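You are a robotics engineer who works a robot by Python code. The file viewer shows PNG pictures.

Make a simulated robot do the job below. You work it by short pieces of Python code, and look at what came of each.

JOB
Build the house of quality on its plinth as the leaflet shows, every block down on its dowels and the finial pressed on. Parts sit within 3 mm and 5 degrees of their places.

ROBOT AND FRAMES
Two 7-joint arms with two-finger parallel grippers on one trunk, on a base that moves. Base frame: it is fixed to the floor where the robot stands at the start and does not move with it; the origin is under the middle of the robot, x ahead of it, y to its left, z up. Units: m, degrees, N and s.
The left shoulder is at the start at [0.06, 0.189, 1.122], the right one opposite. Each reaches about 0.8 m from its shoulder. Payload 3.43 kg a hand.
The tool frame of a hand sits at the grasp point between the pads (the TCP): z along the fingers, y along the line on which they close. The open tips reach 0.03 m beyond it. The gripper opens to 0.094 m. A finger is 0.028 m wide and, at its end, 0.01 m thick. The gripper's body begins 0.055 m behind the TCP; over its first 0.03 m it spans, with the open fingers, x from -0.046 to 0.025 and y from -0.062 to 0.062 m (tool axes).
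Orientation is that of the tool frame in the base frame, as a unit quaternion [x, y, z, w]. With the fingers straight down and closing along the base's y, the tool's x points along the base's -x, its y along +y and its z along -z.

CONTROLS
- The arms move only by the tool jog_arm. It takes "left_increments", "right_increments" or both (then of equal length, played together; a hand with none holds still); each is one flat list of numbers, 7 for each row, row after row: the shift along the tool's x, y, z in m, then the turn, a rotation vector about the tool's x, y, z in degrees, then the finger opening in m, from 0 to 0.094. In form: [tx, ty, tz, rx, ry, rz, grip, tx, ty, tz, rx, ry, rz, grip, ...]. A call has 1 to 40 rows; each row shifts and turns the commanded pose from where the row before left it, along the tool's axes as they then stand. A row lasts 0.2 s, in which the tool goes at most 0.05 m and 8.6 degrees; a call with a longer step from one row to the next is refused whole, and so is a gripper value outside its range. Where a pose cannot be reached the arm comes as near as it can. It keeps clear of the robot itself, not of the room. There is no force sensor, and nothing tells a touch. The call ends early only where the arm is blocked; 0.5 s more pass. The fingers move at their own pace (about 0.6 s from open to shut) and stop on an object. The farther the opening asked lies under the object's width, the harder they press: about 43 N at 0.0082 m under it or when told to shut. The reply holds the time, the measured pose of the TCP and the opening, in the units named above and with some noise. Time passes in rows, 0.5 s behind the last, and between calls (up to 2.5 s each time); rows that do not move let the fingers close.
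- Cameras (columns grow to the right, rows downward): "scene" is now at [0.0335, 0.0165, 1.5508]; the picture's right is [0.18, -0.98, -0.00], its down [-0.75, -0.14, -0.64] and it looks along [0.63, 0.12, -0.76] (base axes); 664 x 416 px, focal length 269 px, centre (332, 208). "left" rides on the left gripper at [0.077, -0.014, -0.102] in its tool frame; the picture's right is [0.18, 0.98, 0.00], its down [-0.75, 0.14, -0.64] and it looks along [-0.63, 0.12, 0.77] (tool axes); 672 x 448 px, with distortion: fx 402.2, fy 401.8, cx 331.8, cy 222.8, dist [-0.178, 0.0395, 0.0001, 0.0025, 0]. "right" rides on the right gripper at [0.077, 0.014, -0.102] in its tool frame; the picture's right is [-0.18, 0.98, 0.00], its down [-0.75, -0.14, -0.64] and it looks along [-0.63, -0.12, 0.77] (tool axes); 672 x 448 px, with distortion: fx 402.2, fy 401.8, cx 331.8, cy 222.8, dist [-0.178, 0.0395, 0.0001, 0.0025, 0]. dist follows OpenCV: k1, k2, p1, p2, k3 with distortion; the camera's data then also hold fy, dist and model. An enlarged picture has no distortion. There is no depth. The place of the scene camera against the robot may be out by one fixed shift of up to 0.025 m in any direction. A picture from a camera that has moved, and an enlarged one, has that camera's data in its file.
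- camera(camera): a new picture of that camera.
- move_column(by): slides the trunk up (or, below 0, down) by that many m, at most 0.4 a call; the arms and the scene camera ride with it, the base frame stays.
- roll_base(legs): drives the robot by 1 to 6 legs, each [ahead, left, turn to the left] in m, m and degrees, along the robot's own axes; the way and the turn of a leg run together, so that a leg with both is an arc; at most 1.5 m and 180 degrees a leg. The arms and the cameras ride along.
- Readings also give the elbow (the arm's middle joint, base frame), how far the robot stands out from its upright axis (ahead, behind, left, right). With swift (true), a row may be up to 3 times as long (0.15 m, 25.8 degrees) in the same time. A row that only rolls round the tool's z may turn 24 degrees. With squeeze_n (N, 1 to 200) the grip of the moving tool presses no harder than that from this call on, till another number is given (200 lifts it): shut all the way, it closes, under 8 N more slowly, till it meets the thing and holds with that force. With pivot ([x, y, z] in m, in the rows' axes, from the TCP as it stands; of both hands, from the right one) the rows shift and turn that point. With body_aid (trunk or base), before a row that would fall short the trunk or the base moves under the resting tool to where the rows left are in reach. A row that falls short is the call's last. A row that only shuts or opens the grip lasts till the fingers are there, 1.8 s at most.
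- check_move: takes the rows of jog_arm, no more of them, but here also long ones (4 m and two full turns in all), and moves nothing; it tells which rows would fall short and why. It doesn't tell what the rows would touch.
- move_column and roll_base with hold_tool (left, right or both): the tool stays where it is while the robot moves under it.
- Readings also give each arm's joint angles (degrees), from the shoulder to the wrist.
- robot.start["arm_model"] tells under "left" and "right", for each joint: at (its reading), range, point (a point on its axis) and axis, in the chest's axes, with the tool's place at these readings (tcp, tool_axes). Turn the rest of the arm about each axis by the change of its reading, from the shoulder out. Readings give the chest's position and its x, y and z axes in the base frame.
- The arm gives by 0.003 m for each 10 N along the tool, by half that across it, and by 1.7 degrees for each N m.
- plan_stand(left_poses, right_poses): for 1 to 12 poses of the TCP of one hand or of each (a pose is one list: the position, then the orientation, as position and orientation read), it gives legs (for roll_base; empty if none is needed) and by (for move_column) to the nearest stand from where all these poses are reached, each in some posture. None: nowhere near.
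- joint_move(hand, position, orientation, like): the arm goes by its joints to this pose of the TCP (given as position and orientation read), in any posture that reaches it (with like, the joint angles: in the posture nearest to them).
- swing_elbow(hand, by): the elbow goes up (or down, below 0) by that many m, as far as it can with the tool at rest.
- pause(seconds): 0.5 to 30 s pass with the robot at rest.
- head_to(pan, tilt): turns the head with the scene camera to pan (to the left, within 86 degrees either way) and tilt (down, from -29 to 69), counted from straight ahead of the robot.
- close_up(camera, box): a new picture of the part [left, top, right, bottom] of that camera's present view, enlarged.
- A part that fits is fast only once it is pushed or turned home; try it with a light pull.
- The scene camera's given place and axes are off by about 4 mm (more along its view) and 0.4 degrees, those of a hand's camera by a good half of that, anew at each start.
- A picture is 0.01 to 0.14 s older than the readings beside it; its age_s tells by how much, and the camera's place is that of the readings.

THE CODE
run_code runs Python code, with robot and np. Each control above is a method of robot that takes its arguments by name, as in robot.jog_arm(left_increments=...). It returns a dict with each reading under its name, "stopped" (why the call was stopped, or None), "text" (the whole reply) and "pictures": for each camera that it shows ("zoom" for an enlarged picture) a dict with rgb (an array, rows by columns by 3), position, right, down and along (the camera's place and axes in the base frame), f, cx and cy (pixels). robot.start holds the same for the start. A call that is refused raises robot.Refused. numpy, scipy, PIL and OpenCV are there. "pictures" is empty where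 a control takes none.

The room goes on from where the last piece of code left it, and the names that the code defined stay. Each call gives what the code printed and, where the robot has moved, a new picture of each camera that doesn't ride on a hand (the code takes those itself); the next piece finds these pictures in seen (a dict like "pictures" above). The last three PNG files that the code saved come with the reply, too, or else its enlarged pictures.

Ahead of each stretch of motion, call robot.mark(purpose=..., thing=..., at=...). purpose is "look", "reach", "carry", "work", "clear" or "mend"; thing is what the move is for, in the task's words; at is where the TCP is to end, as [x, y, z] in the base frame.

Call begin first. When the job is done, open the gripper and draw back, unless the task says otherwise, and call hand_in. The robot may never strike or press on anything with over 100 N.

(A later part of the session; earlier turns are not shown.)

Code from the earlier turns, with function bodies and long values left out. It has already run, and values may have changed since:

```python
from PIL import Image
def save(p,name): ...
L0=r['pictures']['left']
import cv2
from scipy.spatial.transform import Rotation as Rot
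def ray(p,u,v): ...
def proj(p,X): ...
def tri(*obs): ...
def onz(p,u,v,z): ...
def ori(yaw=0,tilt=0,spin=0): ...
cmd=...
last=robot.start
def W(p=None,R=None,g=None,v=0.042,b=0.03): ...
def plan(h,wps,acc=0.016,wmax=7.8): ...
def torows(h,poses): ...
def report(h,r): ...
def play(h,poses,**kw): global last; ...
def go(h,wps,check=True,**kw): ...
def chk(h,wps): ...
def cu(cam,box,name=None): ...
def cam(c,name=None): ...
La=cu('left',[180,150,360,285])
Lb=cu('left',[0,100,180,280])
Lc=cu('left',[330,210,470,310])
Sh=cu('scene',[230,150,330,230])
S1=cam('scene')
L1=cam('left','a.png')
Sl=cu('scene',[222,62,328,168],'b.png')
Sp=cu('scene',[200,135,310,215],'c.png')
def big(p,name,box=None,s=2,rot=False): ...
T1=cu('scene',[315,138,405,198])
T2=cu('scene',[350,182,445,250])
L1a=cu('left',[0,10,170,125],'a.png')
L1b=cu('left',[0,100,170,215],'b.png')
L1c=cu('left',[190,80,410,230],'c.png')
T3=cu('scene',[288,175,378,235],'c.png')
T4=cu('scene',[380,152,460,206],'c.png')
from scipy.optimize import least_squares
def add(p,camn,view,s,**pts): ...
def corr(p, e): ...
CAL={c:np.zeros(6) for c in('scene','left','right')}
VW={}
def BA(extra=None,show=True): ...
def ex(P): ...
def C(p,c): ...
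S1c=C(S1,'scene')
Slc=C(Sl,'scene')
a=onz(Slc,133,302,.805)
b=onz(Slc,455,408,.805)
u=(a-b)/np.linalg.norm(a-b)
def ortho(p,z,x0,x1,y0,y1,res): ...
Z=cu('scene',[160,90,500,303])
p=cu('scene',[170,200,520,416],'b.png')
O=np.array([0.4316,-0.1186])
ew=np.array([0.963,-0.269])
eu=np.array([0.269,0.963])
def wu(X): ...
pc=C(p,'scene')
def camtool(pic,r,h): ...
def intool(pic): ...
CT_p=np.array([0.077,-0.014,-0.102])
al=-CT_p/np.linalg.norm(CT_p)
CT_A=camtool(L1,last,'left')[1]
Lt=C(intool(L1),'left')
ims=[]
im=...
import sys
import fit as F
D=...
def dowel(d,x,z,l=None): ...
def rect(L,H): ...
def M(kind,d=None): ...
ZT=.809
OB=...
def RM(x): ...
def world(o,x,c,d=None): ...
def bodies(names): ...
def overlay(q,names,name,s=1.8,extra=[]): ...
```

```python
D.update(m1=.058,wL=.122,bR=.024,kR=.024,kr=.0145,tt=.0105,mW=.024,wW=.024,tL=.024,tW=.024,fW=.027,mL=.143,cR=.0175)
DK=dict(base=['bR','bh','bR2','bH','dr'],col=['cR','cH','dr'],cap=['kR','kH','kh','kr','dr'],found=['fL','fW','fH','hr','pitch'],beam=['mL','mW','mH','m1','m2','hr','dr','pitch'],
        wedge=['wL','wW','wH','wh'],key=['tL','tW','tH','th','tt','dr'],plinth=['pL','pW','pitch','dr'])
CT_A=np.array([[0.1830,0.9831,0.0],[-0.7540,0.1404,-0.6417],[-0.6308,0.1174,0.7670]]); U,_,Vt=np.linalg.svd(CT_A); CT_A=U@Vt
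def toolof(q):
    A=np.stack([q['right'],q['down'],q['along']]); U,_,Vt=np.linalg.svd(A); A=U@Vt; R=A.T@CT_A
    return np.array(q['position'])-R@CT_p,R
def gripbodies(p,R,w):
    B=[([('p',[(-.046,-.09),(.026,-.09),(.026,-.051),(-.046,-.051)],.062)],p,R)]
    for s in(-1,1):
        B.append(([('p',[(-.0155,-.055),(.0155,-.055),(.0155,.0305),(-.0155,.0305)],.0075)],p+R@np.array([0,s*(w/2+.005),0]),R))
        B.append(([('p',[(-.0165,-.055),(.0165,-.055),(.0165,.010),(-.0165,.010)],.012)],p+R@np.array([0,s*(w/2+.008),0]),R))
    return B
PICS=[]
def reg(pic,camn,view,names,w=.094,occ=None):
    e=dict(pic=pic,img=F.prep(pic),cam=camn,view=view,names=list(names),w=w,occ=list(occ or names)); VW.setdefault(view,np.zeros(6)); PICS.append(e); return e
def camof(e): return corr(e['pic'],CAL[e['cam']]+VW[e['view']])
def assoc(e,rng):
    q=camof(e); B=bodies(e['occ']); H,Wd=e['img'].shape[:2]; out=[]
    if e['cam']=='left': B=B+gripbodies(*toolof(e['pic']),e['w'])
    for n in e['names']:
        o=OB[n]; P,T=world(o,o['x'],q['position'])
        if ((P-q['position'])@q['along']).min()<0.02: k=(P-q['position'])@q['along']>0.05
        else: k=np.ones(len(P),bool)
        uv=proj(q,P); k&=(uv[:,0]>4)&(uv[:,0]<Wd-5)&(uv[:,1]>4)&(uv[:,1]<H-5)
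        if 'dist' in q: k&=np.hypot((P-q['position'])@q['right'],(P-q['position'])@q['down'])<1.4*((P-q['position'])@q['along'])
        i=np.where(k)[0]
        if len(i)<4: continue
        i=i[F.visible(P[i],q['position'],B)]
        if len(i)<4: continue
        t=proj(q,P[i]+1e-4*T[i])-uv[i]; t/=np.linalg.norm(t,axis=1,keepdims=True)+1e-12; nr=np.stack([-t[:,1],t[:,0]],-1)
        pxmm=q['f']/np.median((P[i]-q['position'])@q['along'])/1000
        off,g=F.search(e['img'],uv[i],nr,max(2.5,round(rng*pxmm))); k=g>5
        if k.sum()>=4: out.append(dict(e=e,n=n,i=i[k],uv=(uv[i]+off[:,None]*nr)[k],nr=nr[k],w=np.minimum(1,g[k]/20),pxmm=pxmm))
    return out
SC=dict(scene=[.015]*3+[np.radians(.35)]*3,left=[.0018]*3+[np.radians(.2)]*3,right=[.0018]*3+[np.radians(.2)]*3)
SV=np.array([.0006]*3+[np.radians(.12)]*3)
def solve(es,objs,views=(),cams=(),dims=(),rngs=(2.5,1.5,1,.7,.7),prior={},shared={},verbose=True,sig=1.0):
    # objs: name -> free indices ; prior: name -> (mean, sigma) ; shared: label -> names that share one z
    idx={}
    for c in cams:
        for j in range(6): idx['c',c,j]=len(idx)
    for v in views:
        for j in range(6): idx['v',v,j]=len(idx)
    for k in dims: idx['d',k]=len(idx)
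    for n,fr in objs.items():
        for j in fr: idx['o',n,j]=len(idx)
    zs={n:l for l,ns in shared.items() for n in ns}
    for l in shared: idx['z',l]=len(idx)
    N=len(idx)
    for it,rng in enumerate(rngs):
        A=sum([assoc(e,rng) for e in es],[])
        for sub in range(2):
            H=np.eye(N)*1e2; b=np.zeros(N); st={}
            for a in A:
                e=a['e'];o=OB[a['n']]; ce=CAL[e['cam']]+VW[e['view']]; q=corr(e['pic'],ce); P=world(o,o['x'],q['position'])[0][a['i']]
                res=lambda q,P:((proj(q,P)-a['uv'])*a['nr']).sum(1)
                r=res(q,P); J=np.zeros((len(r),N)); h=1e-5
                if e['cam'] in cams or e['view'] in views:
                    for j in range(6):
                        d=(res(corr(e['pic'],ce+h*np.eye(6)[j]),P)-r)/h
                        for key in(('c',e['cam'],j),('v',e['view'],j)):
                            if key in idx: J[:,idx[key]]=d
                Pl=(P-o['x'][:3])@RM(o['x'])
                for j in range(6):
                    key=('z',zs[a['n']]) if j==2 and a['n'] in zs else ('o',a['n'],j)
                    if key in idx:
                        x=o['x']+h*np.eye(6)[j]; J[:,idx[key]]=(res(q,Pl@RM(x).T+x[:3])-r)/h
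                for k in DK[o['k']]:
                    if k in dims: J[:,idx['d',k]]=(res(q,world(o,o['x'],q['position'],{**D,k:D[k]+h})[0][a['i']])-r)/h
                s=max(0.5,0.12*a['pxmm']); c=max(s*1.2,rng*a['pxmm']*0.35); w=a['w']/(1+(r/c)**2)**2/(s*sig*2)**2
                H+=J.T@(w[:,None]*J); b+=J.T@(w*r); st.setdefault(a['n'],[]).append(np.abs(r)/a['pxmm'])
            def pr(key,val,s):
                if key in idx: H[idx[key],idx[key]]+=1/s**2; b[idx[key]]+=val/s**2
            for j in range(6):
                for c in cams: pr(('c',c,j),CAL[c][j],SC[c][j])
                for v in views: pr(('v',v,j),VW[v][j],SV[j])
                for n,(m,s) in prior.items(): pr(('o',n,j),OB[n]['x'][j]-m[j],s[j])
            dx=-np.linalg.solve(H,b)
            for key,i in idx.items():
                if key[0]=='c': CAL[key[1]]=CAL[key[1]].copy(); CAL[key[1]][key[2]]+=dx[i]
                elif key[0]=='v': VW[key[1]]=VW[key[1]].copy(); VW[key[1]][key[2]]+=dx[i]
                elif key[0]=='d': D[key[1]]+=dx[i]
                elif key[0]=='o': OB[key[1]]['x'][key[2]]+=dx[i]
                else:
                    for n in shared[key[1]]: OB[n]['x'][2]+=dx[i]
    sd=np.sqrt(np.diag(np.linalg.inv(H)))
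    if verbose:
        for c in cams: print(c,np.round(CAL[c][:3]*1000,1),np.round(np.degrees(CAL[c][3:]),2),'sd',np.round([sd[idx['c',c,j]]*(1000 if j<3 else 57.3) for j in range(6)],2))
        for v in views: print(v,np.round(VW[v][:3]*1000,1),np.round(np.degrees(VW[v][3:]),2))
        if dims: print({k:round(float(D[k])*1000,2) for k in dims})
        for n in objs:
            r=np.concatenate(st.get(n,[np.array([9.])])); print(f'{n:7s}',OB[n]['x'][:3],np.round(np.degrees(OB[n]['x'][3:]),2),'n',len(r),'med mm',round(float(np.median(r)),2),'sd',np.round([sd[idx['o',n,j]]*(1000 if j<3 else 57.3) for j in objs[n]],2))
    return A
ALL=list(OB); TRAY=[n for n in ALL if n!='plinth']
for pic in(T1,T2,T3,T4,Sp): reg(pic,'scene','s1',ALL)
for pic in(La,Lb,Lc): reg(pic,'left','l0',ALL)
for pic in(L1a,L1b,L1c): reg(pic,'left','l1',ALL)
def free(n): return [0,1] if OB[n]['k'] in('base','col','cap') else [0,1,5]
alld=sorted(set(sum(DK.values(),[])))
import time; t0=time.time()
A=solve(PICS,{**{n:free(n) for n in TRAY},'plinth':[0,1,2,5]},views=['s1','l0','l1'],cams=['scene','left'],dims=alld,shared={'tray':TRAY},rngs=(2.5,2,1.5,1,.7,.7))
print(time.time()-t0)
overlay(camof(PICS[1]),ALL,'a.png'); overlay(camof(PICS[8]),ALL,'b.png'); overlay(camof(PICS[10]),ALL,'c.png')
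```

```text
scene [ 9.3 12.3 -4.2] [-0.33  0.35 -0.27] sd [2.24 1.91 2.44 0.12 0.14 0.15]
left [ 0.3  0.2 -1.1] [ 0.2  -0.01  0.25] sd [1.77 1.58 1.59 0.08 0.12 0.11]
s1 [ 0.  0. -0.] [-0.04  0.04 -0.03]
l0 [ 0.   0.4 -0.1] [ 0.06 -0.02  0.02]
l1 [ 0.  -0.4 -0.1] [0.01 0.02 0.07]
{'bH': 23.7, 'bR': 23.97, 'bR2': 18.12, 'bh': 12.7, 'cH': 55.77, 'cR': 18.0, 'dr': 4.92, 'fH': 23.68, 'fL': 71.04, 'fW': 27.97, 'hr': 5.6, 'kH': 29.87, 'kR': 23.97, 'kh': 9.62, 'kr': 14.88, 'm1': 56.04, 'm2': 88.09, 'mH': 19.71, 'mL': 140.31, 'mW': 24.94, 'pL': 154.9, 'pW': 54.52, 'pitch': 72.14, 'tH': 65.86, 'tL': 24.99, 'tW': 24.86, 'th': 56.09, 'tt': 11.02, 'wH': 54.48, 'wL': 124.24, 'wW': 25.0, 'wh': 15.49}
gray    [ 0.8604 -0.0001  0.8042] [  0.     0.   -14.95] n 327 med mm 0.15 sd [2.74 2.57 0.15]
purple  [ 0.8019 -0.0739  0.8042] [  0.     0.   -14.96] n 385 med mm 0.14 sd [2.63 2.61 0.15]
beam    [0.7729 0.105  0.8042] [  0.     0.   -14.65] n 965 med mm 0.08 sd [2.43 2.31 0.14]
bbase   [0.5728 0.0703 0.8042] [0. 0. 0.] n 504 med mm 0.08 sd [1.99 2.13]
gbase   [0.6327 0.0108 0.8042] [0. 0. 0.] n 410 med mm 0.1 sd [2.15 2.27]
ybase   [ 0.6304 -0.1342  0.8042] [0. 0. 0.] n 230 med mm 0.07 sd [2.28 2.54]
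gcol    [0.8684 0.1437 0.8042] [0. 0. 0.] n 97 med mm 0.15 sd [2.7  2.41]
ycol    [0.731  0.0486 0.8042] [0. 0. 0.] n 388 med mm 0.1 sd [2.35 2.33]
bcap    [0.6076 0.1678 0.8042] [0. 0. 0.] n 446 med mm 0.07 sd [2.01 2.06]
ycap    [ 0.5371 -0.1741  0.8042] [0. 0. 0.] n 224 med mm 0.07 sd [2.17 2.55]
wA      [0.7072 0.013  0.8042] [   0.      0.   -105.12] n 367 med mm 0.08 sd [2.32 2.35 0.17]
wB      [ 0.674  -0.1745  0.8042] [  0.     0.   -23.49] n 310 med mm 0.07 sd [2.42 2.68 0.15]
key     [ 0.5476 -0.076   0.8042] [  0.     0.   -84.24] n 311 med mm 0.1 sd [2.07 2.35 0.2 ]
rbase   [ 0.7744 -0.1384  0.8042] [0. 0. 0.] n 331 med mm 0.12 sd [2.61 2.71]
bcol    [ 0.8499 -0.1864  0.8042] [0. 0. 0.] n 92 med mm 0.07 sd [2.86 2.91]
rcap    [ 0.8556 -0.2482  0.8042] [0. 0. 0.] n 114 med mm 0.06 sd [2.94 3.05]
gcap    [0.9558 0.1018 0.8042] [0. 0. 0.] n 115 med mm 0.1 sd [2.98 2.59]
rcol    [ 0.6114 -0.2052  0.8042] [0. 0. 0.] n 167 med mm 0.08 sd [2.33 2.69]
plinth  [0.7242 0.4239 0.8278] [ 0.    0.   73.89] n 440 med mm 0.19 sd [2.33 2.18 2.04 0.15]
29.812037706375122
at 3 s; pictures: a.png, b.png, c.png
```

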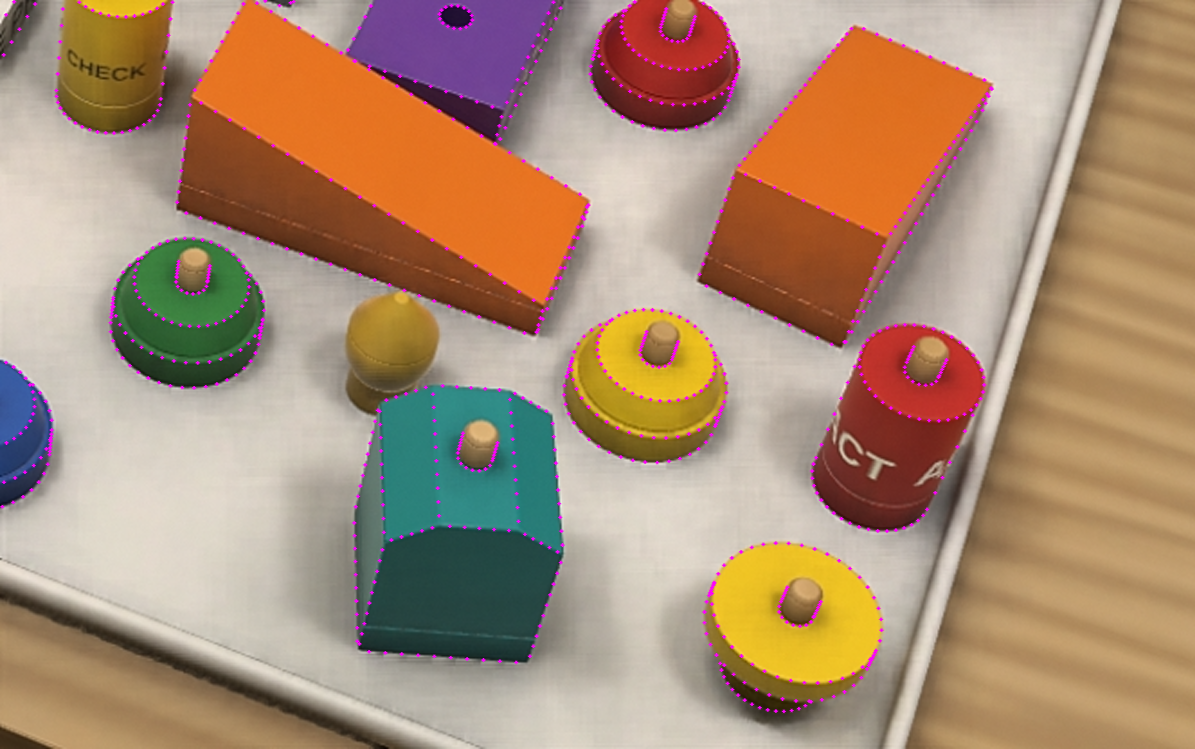

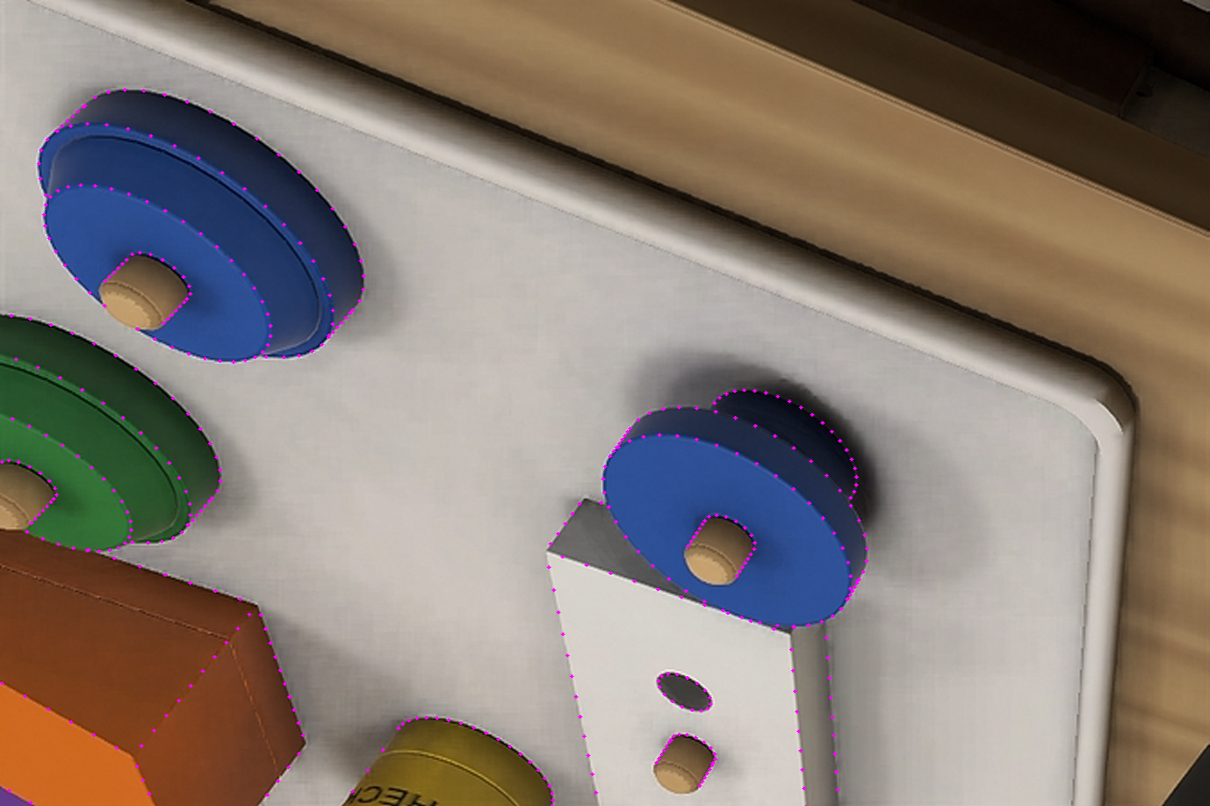

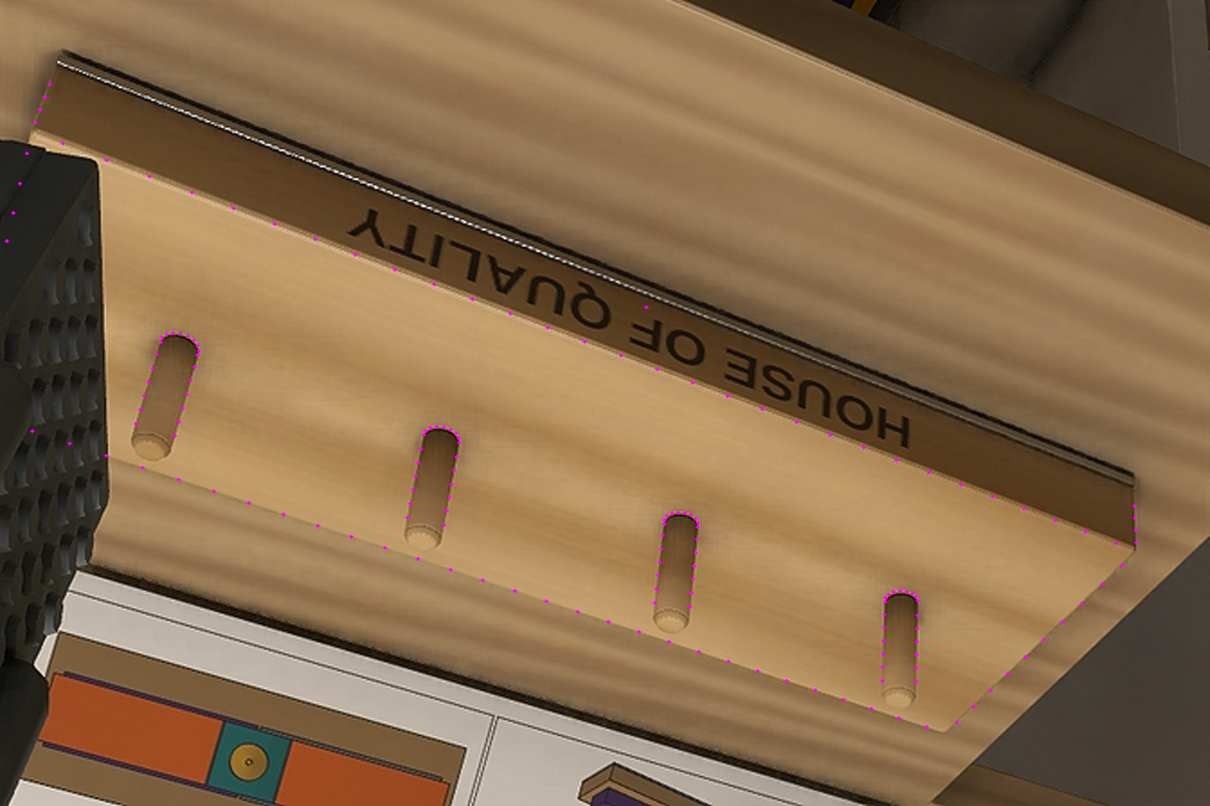

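```python
D.update({k:v/1000 for k,v in dict(bH=24,bR=24,bR2=18,bh=13,cH=56,cR=18,dr=5,fH=24,fL=71,fW=28,hr=5.6,kH=30,kR=24,kh=10,kr=15,m1=56,m2=88,mH=20,mL=140,mW=25,pitch=72,tH=66,tL=25,tW=25,th=56,tt=11,wW=25,wL=124).items()})
AM=robot.start['arm_model']['left']; JR=np.array(AM['range'])
def fk(q):
    R=np.eye(3);t=np.zeros(3)
    for j in range(7):
        Rj=Rot.from_rotvec(np.array(AM['axis'][j])*np.radians(q[j]-AM['at'][j])).as_matrix(); pj=np.array(AM['point'][j])
        t=t+R@(pj-Rj@pj); R=R@Rj
    return R@np.array(AM['tcp'])+t,R@np.array(AM['tool_axes']).T
def ik(p,R,base,zc):
    Rb=Rot.from_euler('z',base[2],degrees=True).as_matrix(); pl=Rb.T@(np.array(p)-[base[0],base[1],zc]); Rl=Rb.T@R.as_matrix()
    def f(q):
        a,B=fk(q); return np.r_[(a-pl)*1000,Rot.from_matrix(B@Rl.T).as_rotvec(degrees=True)*3,0.002*(q[2]-10),0.01*max(0,q[5]-45),0.01*max(0,15-q[3])]
    az=np.degrees(np.arctan2(pl[1]-.189,pl[0]-.06))
    s=least_squares(f,[az,40,10,85,0,40,0],bounds=(JR[:,0],JR[:,1])); return round(float(np.linalg.norm(s.fun[:6])),1),np.round(s.x)
PL=OB['plinth']['x']; eU=np.array([np.cos(PL[5]),np.sin(PL[5]),0])
def site(s,z): return PL[:3]+s*eU+[0,0,z]
def at(n,z): return np.r_[OB[n]['x'][:2],z]
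tests=[('gray',at('gray',.84),-15,12),('gray hover',at('gray',.92),-15,12),('gray place',site(.072,.036),74,12),('gray place h',site(.072,.11),74,12),
('bbase',at('bbase',.838),-10,10),('bbase place',site(.108,.06),35,10),('bbase place h',site(.108,.11),35,10),('rbase',at('rbase',.838),-33,10),('bcol',at('bcol',.86),-33,20),('bcol pl',site(.108,.16),35,20),
('gcap',at('gcap',.85),-5,20),('rcap',at('rcap',.85),-38,25),('rcap h',at('rcap',.93),-38,25),('bcap',at('bcap',.85),0,20),('bcap pl',site(.108,.2),35,20),('gcap pl',site(.036,.2),35,20),
('beam pl',site(0,.22),74,15),('wB',at('wB',.85),-23,20),('wB pl',site(.07,.25),74,20),('wA',at('wA',.85),75,15),('wA pl',site(-.07,.25),74,15),('key',at('key',.87),96,15),('key pl',site(0,.29),74,15),('fin',site(0,.31),35,15)]
for zc in(1.121,1.18):
    print('chest',zc)
    for n,p_,y,t in tests: print(f'  {n:14s}',*ik(p_,ori(y,t),(.248,-.0144,-15.6),zc))
```

```text
chest 1.121
  gray           0.0 [-1. 57. 10. 76. -1. 25.  3.]
  gray hover     0.0 [-1. 47. 10. 78. -1. 33.  3.]
  gray place     0.0 [ 54.  54.  10.  78. -14.  29.  47.]
  gray place h   0.0 [ 54.  45.  10.  79. -12.  37.  44.]
  bbase          0.0 [ -7.  43.  10. 147.   4. -30.   8.]
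  bbase place    0.0 [ 60.  55.  10.  67.   2.  38. -11.]
  bbase place h  0.0 [ 60.  50.  10.  67.   2.  43. -10.]
  rbase          0.0 [-19.  56.  10.  79.  -1.  25.   3.]
  bcol           0.0 [-19.  63.  10.  59.  -1.  28.   3.]
  bcol pl        0.0 [ 60.  39.  10.  79.   6.  32. -14.]
  gcap           0.0 [11. 65. 10. 57.  0. 28. -0.]
  rcap           0.0 [-23.  71.  10.  44.  -1.  30.   1.]
  rcap h         0.0 [-23.  61.  10.  48.  -1.  36.   1.]
  bcap           0.0 [ 21.  40.  15. 147.  -3. -42.  -3.]
  bcap pl        0.0 [ 60.  36.  10.  76.   5.  38. -13.]
  gcap pl        0.0 [55. 26. 10. 95.  3. 29. -7.]
  beam pl        0.0 [ 48.  23.  10.  93. -15.  43.  52.]
  wB             0.0 [-34.  47.  10. 103. -80.   9. 105.]
  wB pl          0.0 [ 52.  31.   5.  82. -17.  47.  47.]
  wA             0.0 [-14.  46.  10. 105. -33.  27. 135.]
  wA pl          0.0 [ 40.  13.  10. 103. -16.  45.  60.]
  key            0.0 [-39.  39.  10. 117. -15.  28. 165.]
  key pl         0.0 [ 48.  24.  -2.  93. -12.  54.  48.]
  fin            0.0 [52. 21. -1. 93.  0. 52. -2.]
chest 1.18
  gray           0.0 [-1. 66. 10. 71. -1. 21.  3.]
  gray hover     0.0 [-1. 55. 10. 77. -1. 27.  3.]
  gray place     0.0 [ 54.  62.  10.  74. -17.  25.  50.]
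  gray place h   0.0 [ 54.  52.  10.  78. -14.  31.  47.]
  bbase          0.0 [ -7.  57.  10. 141.   4. -38.  10.]
  bbase place    0.0 [ 60.  63.  10.  64.   3.  33. -11.]
  bbase place h  0.0 [ 60.  56.  10.  67.   3.  37. -11.]
  rbase          0.0 [-19.  65.  10.  74.  -1.  21.   3.]
  bcol           0.0 [-19.  72.  10.  53.  -1.  25.   3.]
  bcol pl        0.0 [ 60.  46.  10.  80.   8.  25. -16.]
  gcap           0.0 [11. 74. 10. 50.  0. 26. -0.]
  rcap           0.0 [-23.  81.  10.  35.  -1.  29.   1.]
  rcap h         0.0 [-23.  68.  10.  46.  -1.  31.   1.]
  bcap           0.0 [ 21.  58.  10. 144.  -2. -52.  -3.]
  bcap pl        0.0 [ 60.  41.  10.  79.   7.  30. -15.]
  gcap pl        0.0 [55. 33. 10. 98.  5. 19. -9.]
  beam pl        0.0 [ 48.  30.  10.  97. -18.  33.  57.]
  wB             0.0 [-34.  57.  10.  99.  66. -10. -40.]
  wB pl          0.0 [ 52.  33.  10.  84. -20.  39.  51.]
  wA             0.0 [-14.  56.  10. 101. -41.  22. 144.]
  wA pl          0.0 [ 40.  19.  10. 108. -20.  34.  65.]
  key            0.0 [-39.  50.  10. 113. -20.  21. 171.]
  key pl         0.0 [ 48.  22.  10.  92. -14.  45.  51.]
  fin            0.0 [52. 19. 10. 94.  1. 42. -2.]
at 3 s; pictures: none, as the robot has not moved
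```

```python
robot.mark(purpose='reach',thing='grey foundation block',at=[0.732,0.307,1.13])
r=robot.roll_base(legs=[[0.246,0.018,-15.6]]); last=r; print(r['text'])
L2=cam('left','a.png'); S2=cam('scene')
```

```text
time_s: 5.4
left_position: [0.7331, 0.3077, 1.1308]
left_orientation: [0.132, 0.979, -0.023, 0.154]
left_gripper_width: 0.0941
left_joint angles: [44.4, 13.1, 0.0, 105.1, 16.4, 50.1, -53.5]
left_elbow: [0.4474, 0.2017, 1.4242]
right_position: [0.4186, -0.4184, 1.0986]
right_orientation: [0.137, 0.991, -0.001, -0.001]
right_gripper_width: 0.0938
right_joint angles: [35.8, -0.3, -2.4, 130.1, -0.1, 52.6, -35.7]
right_elbow: [0.2699, -0.2357, 1.4401]
trunk travel left (down, up): [-0.694, 0.296]
robot x, y, heading: [0.248, -0.0147, -15.5]
stands out: [0.406, 0.26, 0.503, 0.404]
chest position: [0.2476, -0.0149, 1.1216]
chest axes: [[0.9634, -0.268, -0.0004], [0.268, 0.9634, -0.0003], [0.0005, 0.0002, 1.0]]
head pan, tilt: [10.4, 49.8]
at 5 s; pictures: scene, a.png
```

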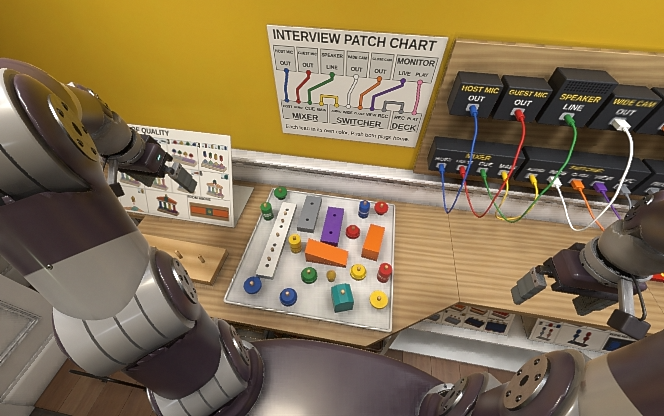

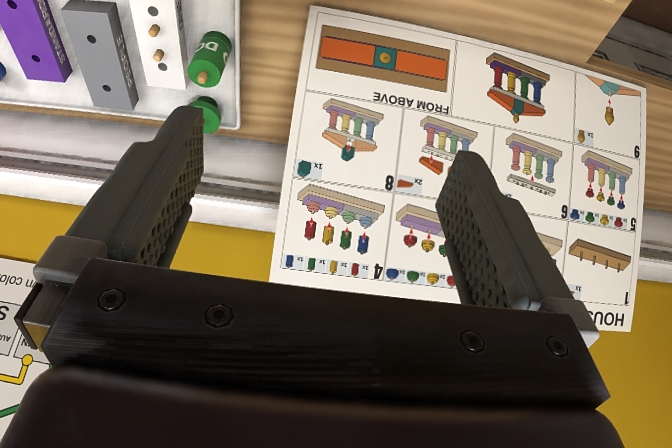

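```python
pa=cu('left',[305,15,465,115]); big(pa,'a.png',s=1.8,rot=True)
es=[reg(cu('left',b),'left','l2',ALL) for b in([0,0,150,115],[100,0,250,135])]
es+=[reg(cu('scene',b),'scene','s2',ALL) for b in([250,180,350,245],[310,190,410,255],[230,240,340,310],[300,245,405,315],[130,220,240,290])]
A=solve(es,{},views=['s2','l2'],rngs=(6,4,2,1))
A=solve(PICS,{**{n:free(n) for n in TRAY},'plinth':[0,1,2,5]},views=['s1','l0','l1','s2','l2'],cams=['scene','left'],dims=['wL','wH','wh','pL','pW','hr'],shared={'tray':TRAY},rngs=(1.5,1,.7))
overlay(camof(es[1]),ALL,'b.png')
Fz=cu('scene',[310,258,354,290]); big(Fz,'c.png',s=1.5)
print(toolof(L2)[0],Rot.from_matrix(toolof(L2)[1]).as_quat())
```

```text
s2 [ 2.3 -3.   2.7] [-0.05  0.03 -0.04]
l2 [ 1.  -0.2  0.2] [0.08 0.05 0.07]
scene [ 7.4  9.2 -3.2] [-0.42  0.35 -0.28] sd [1.53 1.46 1.53 0.09 0.1  0.11]
left [ 4.   1.  -0.9] [ 0.24 -0.01  0.29] sd [1.41 1.4  1.51 0.07 0.09 0.08]
s1 [-1.1  1.4 -1.4] [-0.    0.02 -0.  ]
l0 [-0.4  0.6 -0.2] [ 0.04 -0.01  0.  ]
l1 [ 0.1 -0.2  0.4] [-0.02 -0.03  0.05]
s2 [ 1.1 -1.4  1.4] [-0.05  0.02 -0.03]
l2 [ 0.7 -0.3 -0.3] [0.07 0.04 0.06]
{'wL': 124.26, 'wH': 54.64, 'wh': 15.58, 'pL': 154.88, 'pW': 54.58, 'hr': 5.5}
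gray    [0.8606 0.003  0.8041] [  0.     0.   -14.93] n 841 med mm 0.12 sd [1.27 1.64 0.1 ]
purple  [ 0.8022 -0.0709  0.8041] [  0.     0.   -14.96] n 771 med mm 0.13 sd [1.26 1.59 0.1 ]
beam    [0.7732 0.1082 0.8041] [  0.     0.   -14.69] n 1547 med mm 0.12 sd [1.29 1.58 0.09]
bbase   [0.5731 0.0736 0.8041] [0. 0. 0.] n 645 med mm 0.09 sd [1.28 1.47]
gbase   [0.633  0.0139 0.8041] [0. 0. 0.] n 675 med mm 0.1 sd [1.27 1.5 ]
ybase   [ 0.6307 -0.1312  0.8041] [0. 0. 0.] n 362 med mm 0.09 sd [1.26 1.49]
gcol    [0.8688 0.147  0.8041] [0. 0. 0.] n 282 med mm 0.12 sd [1.32 1.65]
ycol    [0.7315 0.0518 0.8041] [0. 0. 0.] n 515 med mm 0.09 sd [1.28 1.55]
bcap    [0.6081 0.1711 0.8041] [0. 0. 0.] n 546 med mm 0.1 sd [1.32 1.49]
ycap    [ 0.5375 -0.1712  0.8041] [0. 0. 0.] n 316 med mm 0.08 sd [1.26 1.46]
wA      [0.7076 0.0161 0.8041] [   0.      0.   -105.15] n 587 med mm 0.08 sd [1.27 1.53 0.11]
wB      [ 0.6743 -0.1715  0.8041] [  0.     0.   -23.51] n 438 med mm 0.08 sd [1.27 1.52 0.1 ]
key     [ 0.548  -0.0729  0.8041] [  0.     0.   -84.33] n 506 med mm 0.11 sd [1.26 1.46 0.13]
rbase   [ 0.7747 -0.1354  0.8041] [0. 0. 0.] n 515 med mm 0.12 sd [1.26 1.58]
bcol    [ 0.8502 -0.1834  0.8041] [0. 0. 0.] n 206 med mm 0.1 sd [1.27 1.63]
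rcap    [ 0.8562 -0.2453  0.8041] [0. 0. 0.] n 228 med mm 0.12 sd [1.29 1.64]
gcap    [0.9565 0.105  0.8041] [0. 0. 0.] n 314 med mm 0.14 sd [1.31 1.72]
rcol    [ 0.6117 -0.2023  0.8041] [0. 0. 0.] n 261 med mm 0.06 sd [1.27 1.49]
plinth  [0.7243 0.4272 0.8281] [ 0.    0.   73.96] n 551 med mm 0.21 sd [1.5  1.56 1.57 0.1 ]
[0.733  0.3068 1.131 ] [ 0.1315  0.979  -0.0231  0.1539]
at 5 s; pictures: a.png, b.png, c.png
```

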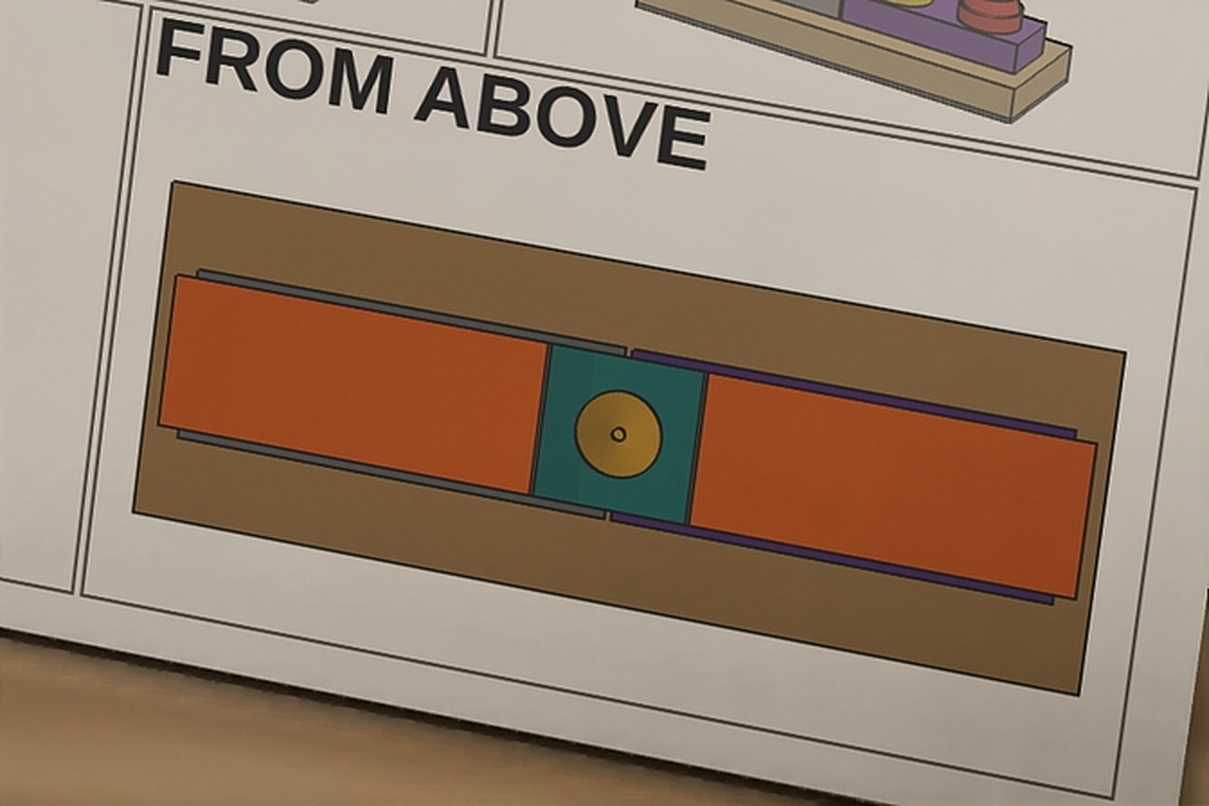

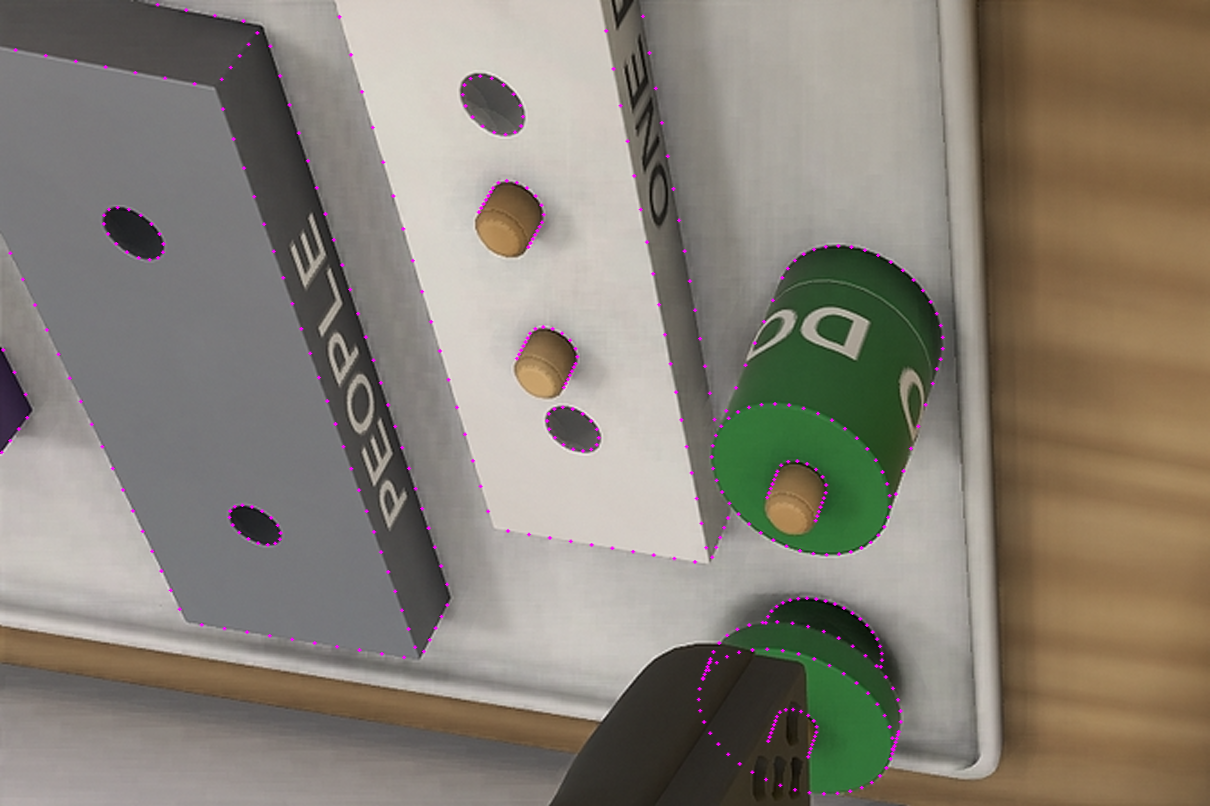

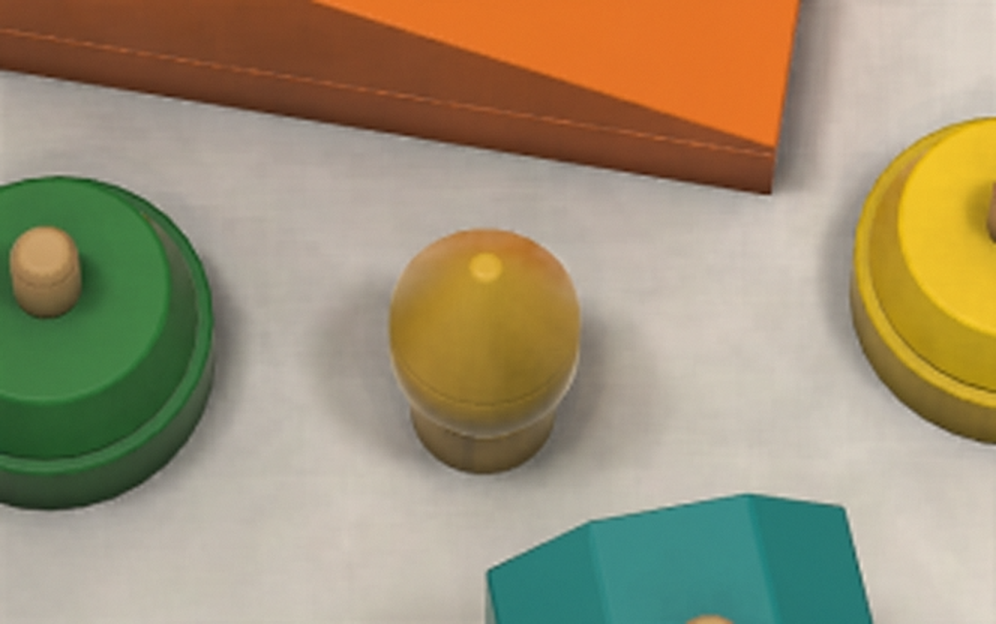

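```python
import inspect,re
_SV=SV.copy()
class SVW:
    pass
src_solve=None
# looser place for the scene views: treat the second stand as its own camera
CAL['scene2']=CAL['scene']+VW['s2']; SC['scene2']=SC['scene']; VW['s2']=np.zeros(6); CAL['scene']=CAL['scene']+VW['s1']; VW['s1']=np.zeros(6)
for e in PICS:
    if e['view']=='s2': e['cam']='scene2'
def glob(rngs=(1,.7),dims=()):
    use=[e for e in PICS if not e.get('skip')]
    views=sorted({e['view'] for e in use if e['cam']=='left'}); names=sorted({n for e in use for n in e['names']})
    tr=[n for n in names if n in TRAY]
    return solve(use,{**{n:free(n) for n in tr},'plinth':[0,1,2,5]},views=views,cams=['scene','scene2','left'],dims=dims,shared={'tray':tr},rngs=rngs)
D['hr']=.0055
A=glob()
Rb=Rot.from_euler('z',-15.55,degrees=True)
cmd['left']['p']=(np.array(last['left_position'])+toolof(L2)[0])/2; cmd['left']['R']=Rb*ori(0,18)
def grasp(xy,zfloor,yaw,t,clear,along=0.022):
    # TCP so that the pads' contact lies over xy and the lowest tip corner is 'clear' above zfloor
    a=np.radians(yaw); tt=np.radians(t)
    return np.array([xy[0]-along*np.sin(tt)*np.cos(a),xy[1]-along*np.sin(tt)*np.sin(a),zfloor+clear+.030*np.cos(tt)+.014*abs(np.sin(tt))]),ori(yaw,t)
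x=OB['gray']['x']; gp,gR=grasp(x,x[2],np.degrees(x[5]),12,.005); print(gp)
wp=[W(gp+[0,0,.055],gR,.072)]
chk('left',wp)
robot.mark(purpose='reach',thing='grey foundation block',at=gp.tolist())
go('left',wp)
H=cam('left','a.png')
```

```text
scene [ 9.7 12.9 -5.6] [-0.42  0.38 -0.26] sd [1.72 1.5  1.48 0.02 0.06 0.07]
scene2 [13.   8.5 -2. ] [-0.52  0.34 -0.27] sd [1.63 1.51 1.47 0.03 0.07 0.08]
left [ 0.7 -0.6 -1.6] [ 0.26 -0.04  0.31] sd [1.53 1.44 1.5  0.07 0.09 0.09]
l0 [-0.5  0.4 -0.4] [ 0.05 -0.    0.01]
l1 [ 0.3 -0.3  0.1] [-0.02 -0.04  0.05]
l2 [ 0.3 -0.1  0.1] [0.06 0.03 0.05]
bbase   [0.5717 0.0698 0.8032] [0. 0. 0.] n 645 med mm 0.09 sd [1.34 1.6 ]
bcap    [0.6067 0.1674 0.8032] [0. 0. 0.] n 546 med mm 0.09 sd [1.36 1.61]
bcol    [ 0.8486 -0.1873  0.8032] [0. 0. 0.] n 206 med mm 0.09 sd [1.41 1.74]
beam    [0.7717 0.1044 0.8032] [  0.     0.   -14.72] n 1547 med mm 0.11 sd [1.35 1.68 0.1 ]
gbase   [0.6315 0.0101 0.8032] [0. 0. 0.] n 673 med mm 0.1 sd [1.35 1.62]
gcap    [0.955  0.1011 0.8032] [0. 0. 0.] n 314 med mm 0.15 sd [1.36 1.82]
gcol    [0.8674 0.1431 0.8032] [0. 0. 0.] n 284 med mm 0.12 sd [1.36 1.75]
gray    [ 0.8591 -0.0009  0.8032] [  0.     0.   -14.96] n 841 med mm 0.12 sd [1.35 1.74 0.1 ]
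key     [ 0.5464 -0.0767  0.8032] [  0.     0.   -84.34] n 505 med mm 0.1 sd [1.36 1.59 0.14]
purple  [ 0.8006 -0.0748  0.8032] [  0.     0.   -14.99] n 771 med mm 0.13 sd [1.36 1.7  0.1 ]
rbase   [ 0.7731 -0.1393  0.8032] [0. 0. 0.] n 515 med mm 0.12 sd [1.39 1.69]
rcap    [ 0.8545 -0.2493  0.8032] [0. 0. 0.] n 228 med mm 0.12 sd [1.45 1.74]
rcol    [ 0.6101 -0.2062  0.8032] [0. 0. 0.] n 261 med mm 0.06 sd [1.41 1.61]
wA      [0.7061 0.0122 0.8032] [   0.      0.   -105.19] n 588 med mm 0.08 sd [1.35 1.65 0.11]
wB      [ 0.6727 -0.1754  0.8032] [  0.     0.   -23.53] n 439 med mm 0.08 sd [1.4  1.63 0.11]
ybase   [ 0.6291 -0.135   0.8032] [0. 0. 0.] n 361 med mm 0.09 sd [1.38 1.62]
ycap    [ 0.5359 -0.1751  0.8032] [0. 0. 0.] n 317 med mm 0.07 sd [1.4  1.59]
ycol    [0.73   0.0479 0.8032] [0. 0. 0.] n 515 med mm 0.09 sd [1.35 1.66]
plinth  [0.723  0.4235 0.8274] [ 0.    0.   73.94] n 550 med mm 0.22 sd [1.5  1.66 1.57 0.1 ]
[0.8546 0.0003 0.8405]
12 rows: every row is in reach
t=8.9 left pos [0.8541 0.0014 0.8952] err mm [-0.5  1.1 -0.3] rot err [-0.17  0.22  0.38] grip 0.0726 J [-1.3, 50.3, 7.1, 81.9, -0.5, 28.9, 2.6] stopped None
at 9 s; pictures: scene, a.png
```

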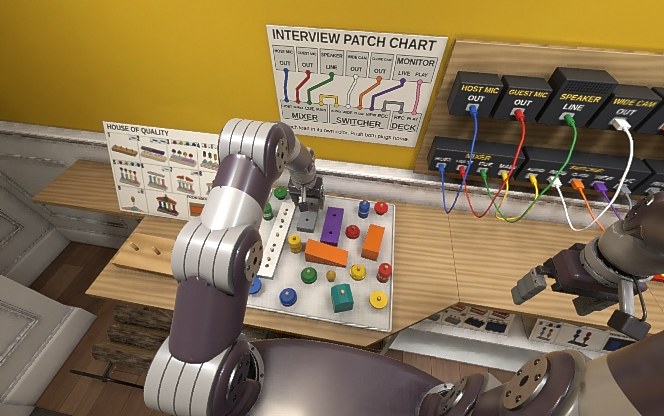

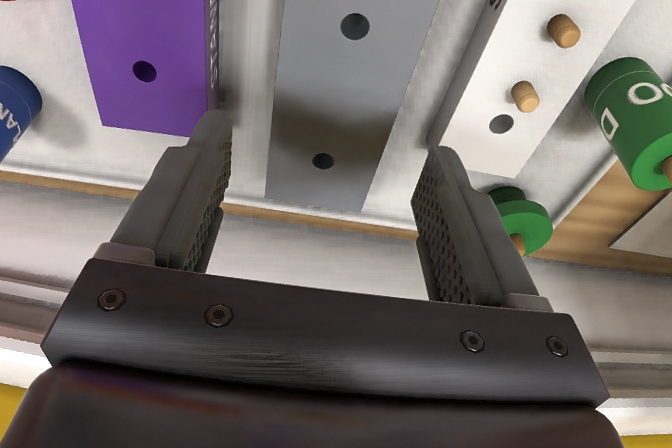

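```python
NV=[3]
def look(names,boxes=([0,0,340,226],[166,0,506,290],[332,0,672,226]),occ=None,rngs=(5,3,1.5,.8),keep=True):
    v='l%d'%NV[0]; NV[0]+=1; w=last['left_gripper_width']
    es=[reg(cu('left',b),'left',v,names,w=w,occ=occ) for b in boxes]
    if not keep:
        for e in es: e['skip']=True
    if rngs: solve(es,{},views=[v],rngs=rngs)
    return es
def tool(e):
    p,R=toolof(corr(e['pic'],VW[e['view']])); return p+R@TO,Rot.from_matrix(R)
TO=np.zeros(3)
def cmp(e):
    p,R=tool(e); print('tool est - cmd mm',np.round((p-cmd['left']['p'])*1000,2),'deg',np.round((R*cmd['left']['R'].inv()).as_rotvec(degrees=True),2)); return p,R
es=look(ALL); A=glob(); p,R=cmp(es[0])
print('gray in tool',R.inv().apply(OB['gray']['x'][:3]-p))
overlay(camof(es[1]),ALL,'a.png')
f1=cu('left',[160,100,280,230],'b.png'); f2=cu('left',[380,130,500,260],'c.png')
```

```text
l3 [-1.  -0.7  0.5] [ 0.06  0.01 -0.03]
scene [ 9.8 12.  -6. ] [-0.43  0.36 -0.31] sd [1.52 1.43 1.46 0.02 0.05 0.05]
scene2 [12.6  7.6 -2.4] [-0.53  0.33 -0.33] sd [1.52 1.42 1.46 0.03 0.05 0.06]
left [ 0.6 -0.4 -1.9] [0.25 0.   0.25] sd [1.46 1.4  1.46 0.06 0.08 0.07]
l0 [-0.4  0.6 -0.5] [ 0.05 -0.02  0.01]
l1 [ 0.3 -0.2 -0.1] [-0.02 -0.03  0.06]
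l2 [ 0.7 -0.2 -0. ] [0.03 0.03 0.05]
l3 [-0.5 -0.3  0.4] [ 0.03  0.02 -0.03]
bbase   [0.5719 0.0701 0.804 ] [0. 0. 0.] n 645 med mm 0.09 sd [1.31 1.5 ]
bcap    [0.6068 0.1677 0.804 ] [0. 0. 0.] n 546 med mm 0.09 sd [1.34 1.52]
bcol    [ 0.8491 -0.1868  0.804 ] [0. 0. 0.] n 234 med mm 0.09 sd [1.28 1.61]
beam    [0.7719 0.1048 0.804 ] [  0.     0.   -14.66] n 1724 med mm 0.12 sd [1.32 1.58 0.07]
gbase   [0.6318 0.0104 0.804 ] [0. 0. 0.] n 674 med mm 0.1 sd [1.3  1.52]
gcap    [0.9552 0.1017 0.804 ] [0. 0. 0.] n 381 med mm 0.13 sd [1.33 1.67]
gcol    [0.8674 0.1437 0.804 ] [0. 0. 0.] n 351 med mm 0.14 sd [1.34 1.62]
gray    [ 0.8594 -0.0003  0.804 ] [  0.     0.   -14.95] n 1010 med mm 0.11 sd [1.3  1.62 0.08]
key     [ 0.5469 -0.0765  0.804 ] [  0.     0.   -84.29] n 505 med mm 0.1 sd [1.28 1.5  0.12]
purple  [ 0.8011 -0.0743  0.804 ] [  0.     0.   -14.92] n 866 med mm 0.12 sd [1.28 1.59 0.08]
rbase   [ 0.7736 -0.1389  0.804 ] [0. 0. 0.] n 516 med mm 0.12 sd [1.28 1.58]
rcap    [ 0.8551 -0.2487  0.804 ] [0. 0. 0.] n 228 med mm 0.12 sd [1.29 1.61]
rcol    [ 0.6107 -0.2059  0.804 ] [0. 0. 0.] n 261 med mm 0.06 sd [1.28 1.52]
wA      [0.7064 0.0126 0.804 ] [   0.      0.   -105.12] n 588 med mm 0.08 sd [1.3  1.55 0.09]
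wB      [ 0.6733 -0.175   0.804 ] [  0.     0.   -23.48] n 438 med mm 0.08 sd [1.28 1.54 0.08]
ybase   [ 0.6296 -0.1347  0.804 ] [0. 0. 0.] n 362 med mm 0.08 sd [1.28 1.52]
ycap    [ 0.5364 -0.1749  0.804 ] [0. 0. 0.] n 317 med mm 0.07 sd [1.28 1.5 ]
ycol    [0.7303 0.0483 0.804 ] [0. 0. 0.] n 515 med mm 0.08 sd [1.31 1.56]
plinth  [0.7228 0.4238 0.8281] [ 0.    0.   74.01] n 552 med mm 0.22 sd [1.48 1.56 1.53 0.08]
tool est - cmd mm [ 0.14 -0.92 -0.85] deg [-0.12  0.31  0.38]
gray in tool [0.0142 0.0018 0.0896]
at 9 s; pictures: a.png, b.png, c.png
```

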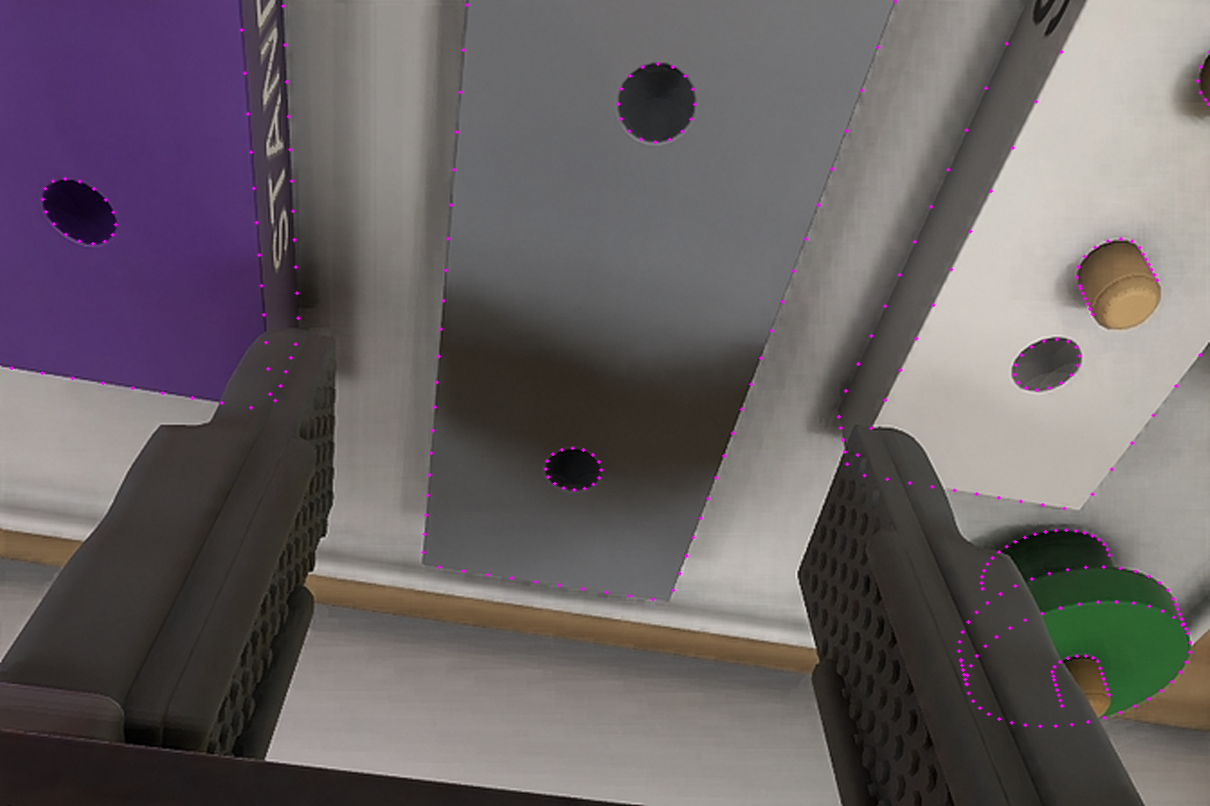

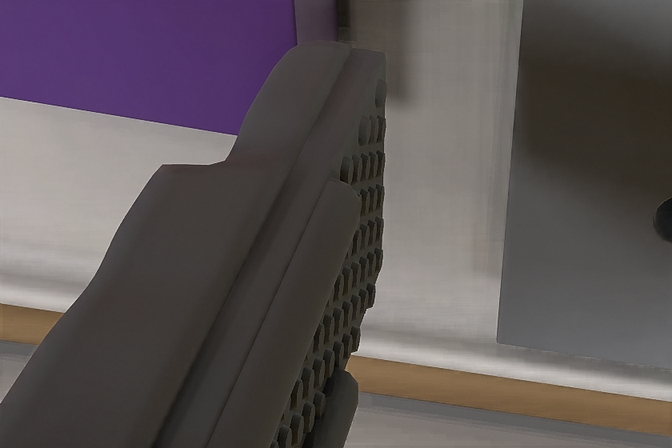

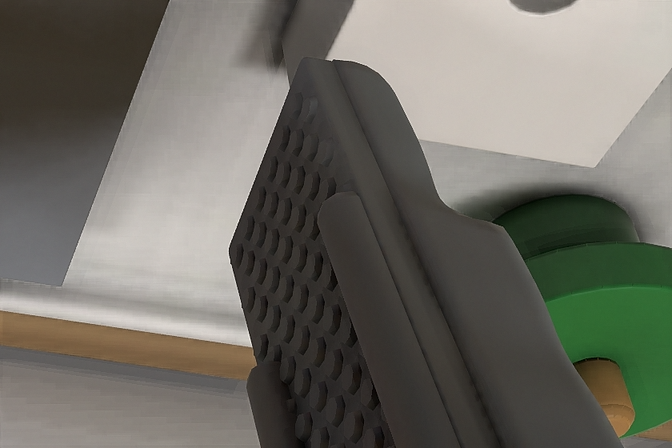

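```python
def intool2(pic):
    q=dict(pic); q['position']=CT_p.copy(); q['right'],q['down'],q['along']=CT_A; return corr(q,CAL['left'])
w=last['left_gripper_width']
for dy in(0,0.0005,0.001,0.0015):
    out=[]
    for pic,uv,s in((f1,(385,52),-1),(f2,(303,57),1),(f1,(383,262),-1),(f2,(229,252),1)):
        o,d=ray(intool2(pic),*uv); o=o+[0,dy,0]; out.append(np.round((o+d*(s*w/2-o[1])/d[1])*1000,1))
    print(dy,*out)
print(intool2(f1)['position'])
```

```text
0 [ 17.8 -36.3  22.9] [14.8 36.3 28.9] [ -8.7 -36.3  24.5] [-12.3  36.3  28.6]
0.0005 [ 16.5 -36.3  25.6] [15.4 36.3 27.5] [-10.6 -36.3  27.4] [-11.4  36.3  27.3]
0.001 [ 15.1 -36.3  28.4] [16.1 36.3 26.2] [-12.5 -36.3  30.2] [-10.5  36.3  26. ]
0.0015 [ 13.8 -36.3  31.2] [16.7 36.3 24.9] [-14.5 -36.3  33. ] [-9.6 36.3 24.6]
[ 0.0786 -0.0136 -0.1032]
at 9 s; pictures: none, as the robot has not moved
```

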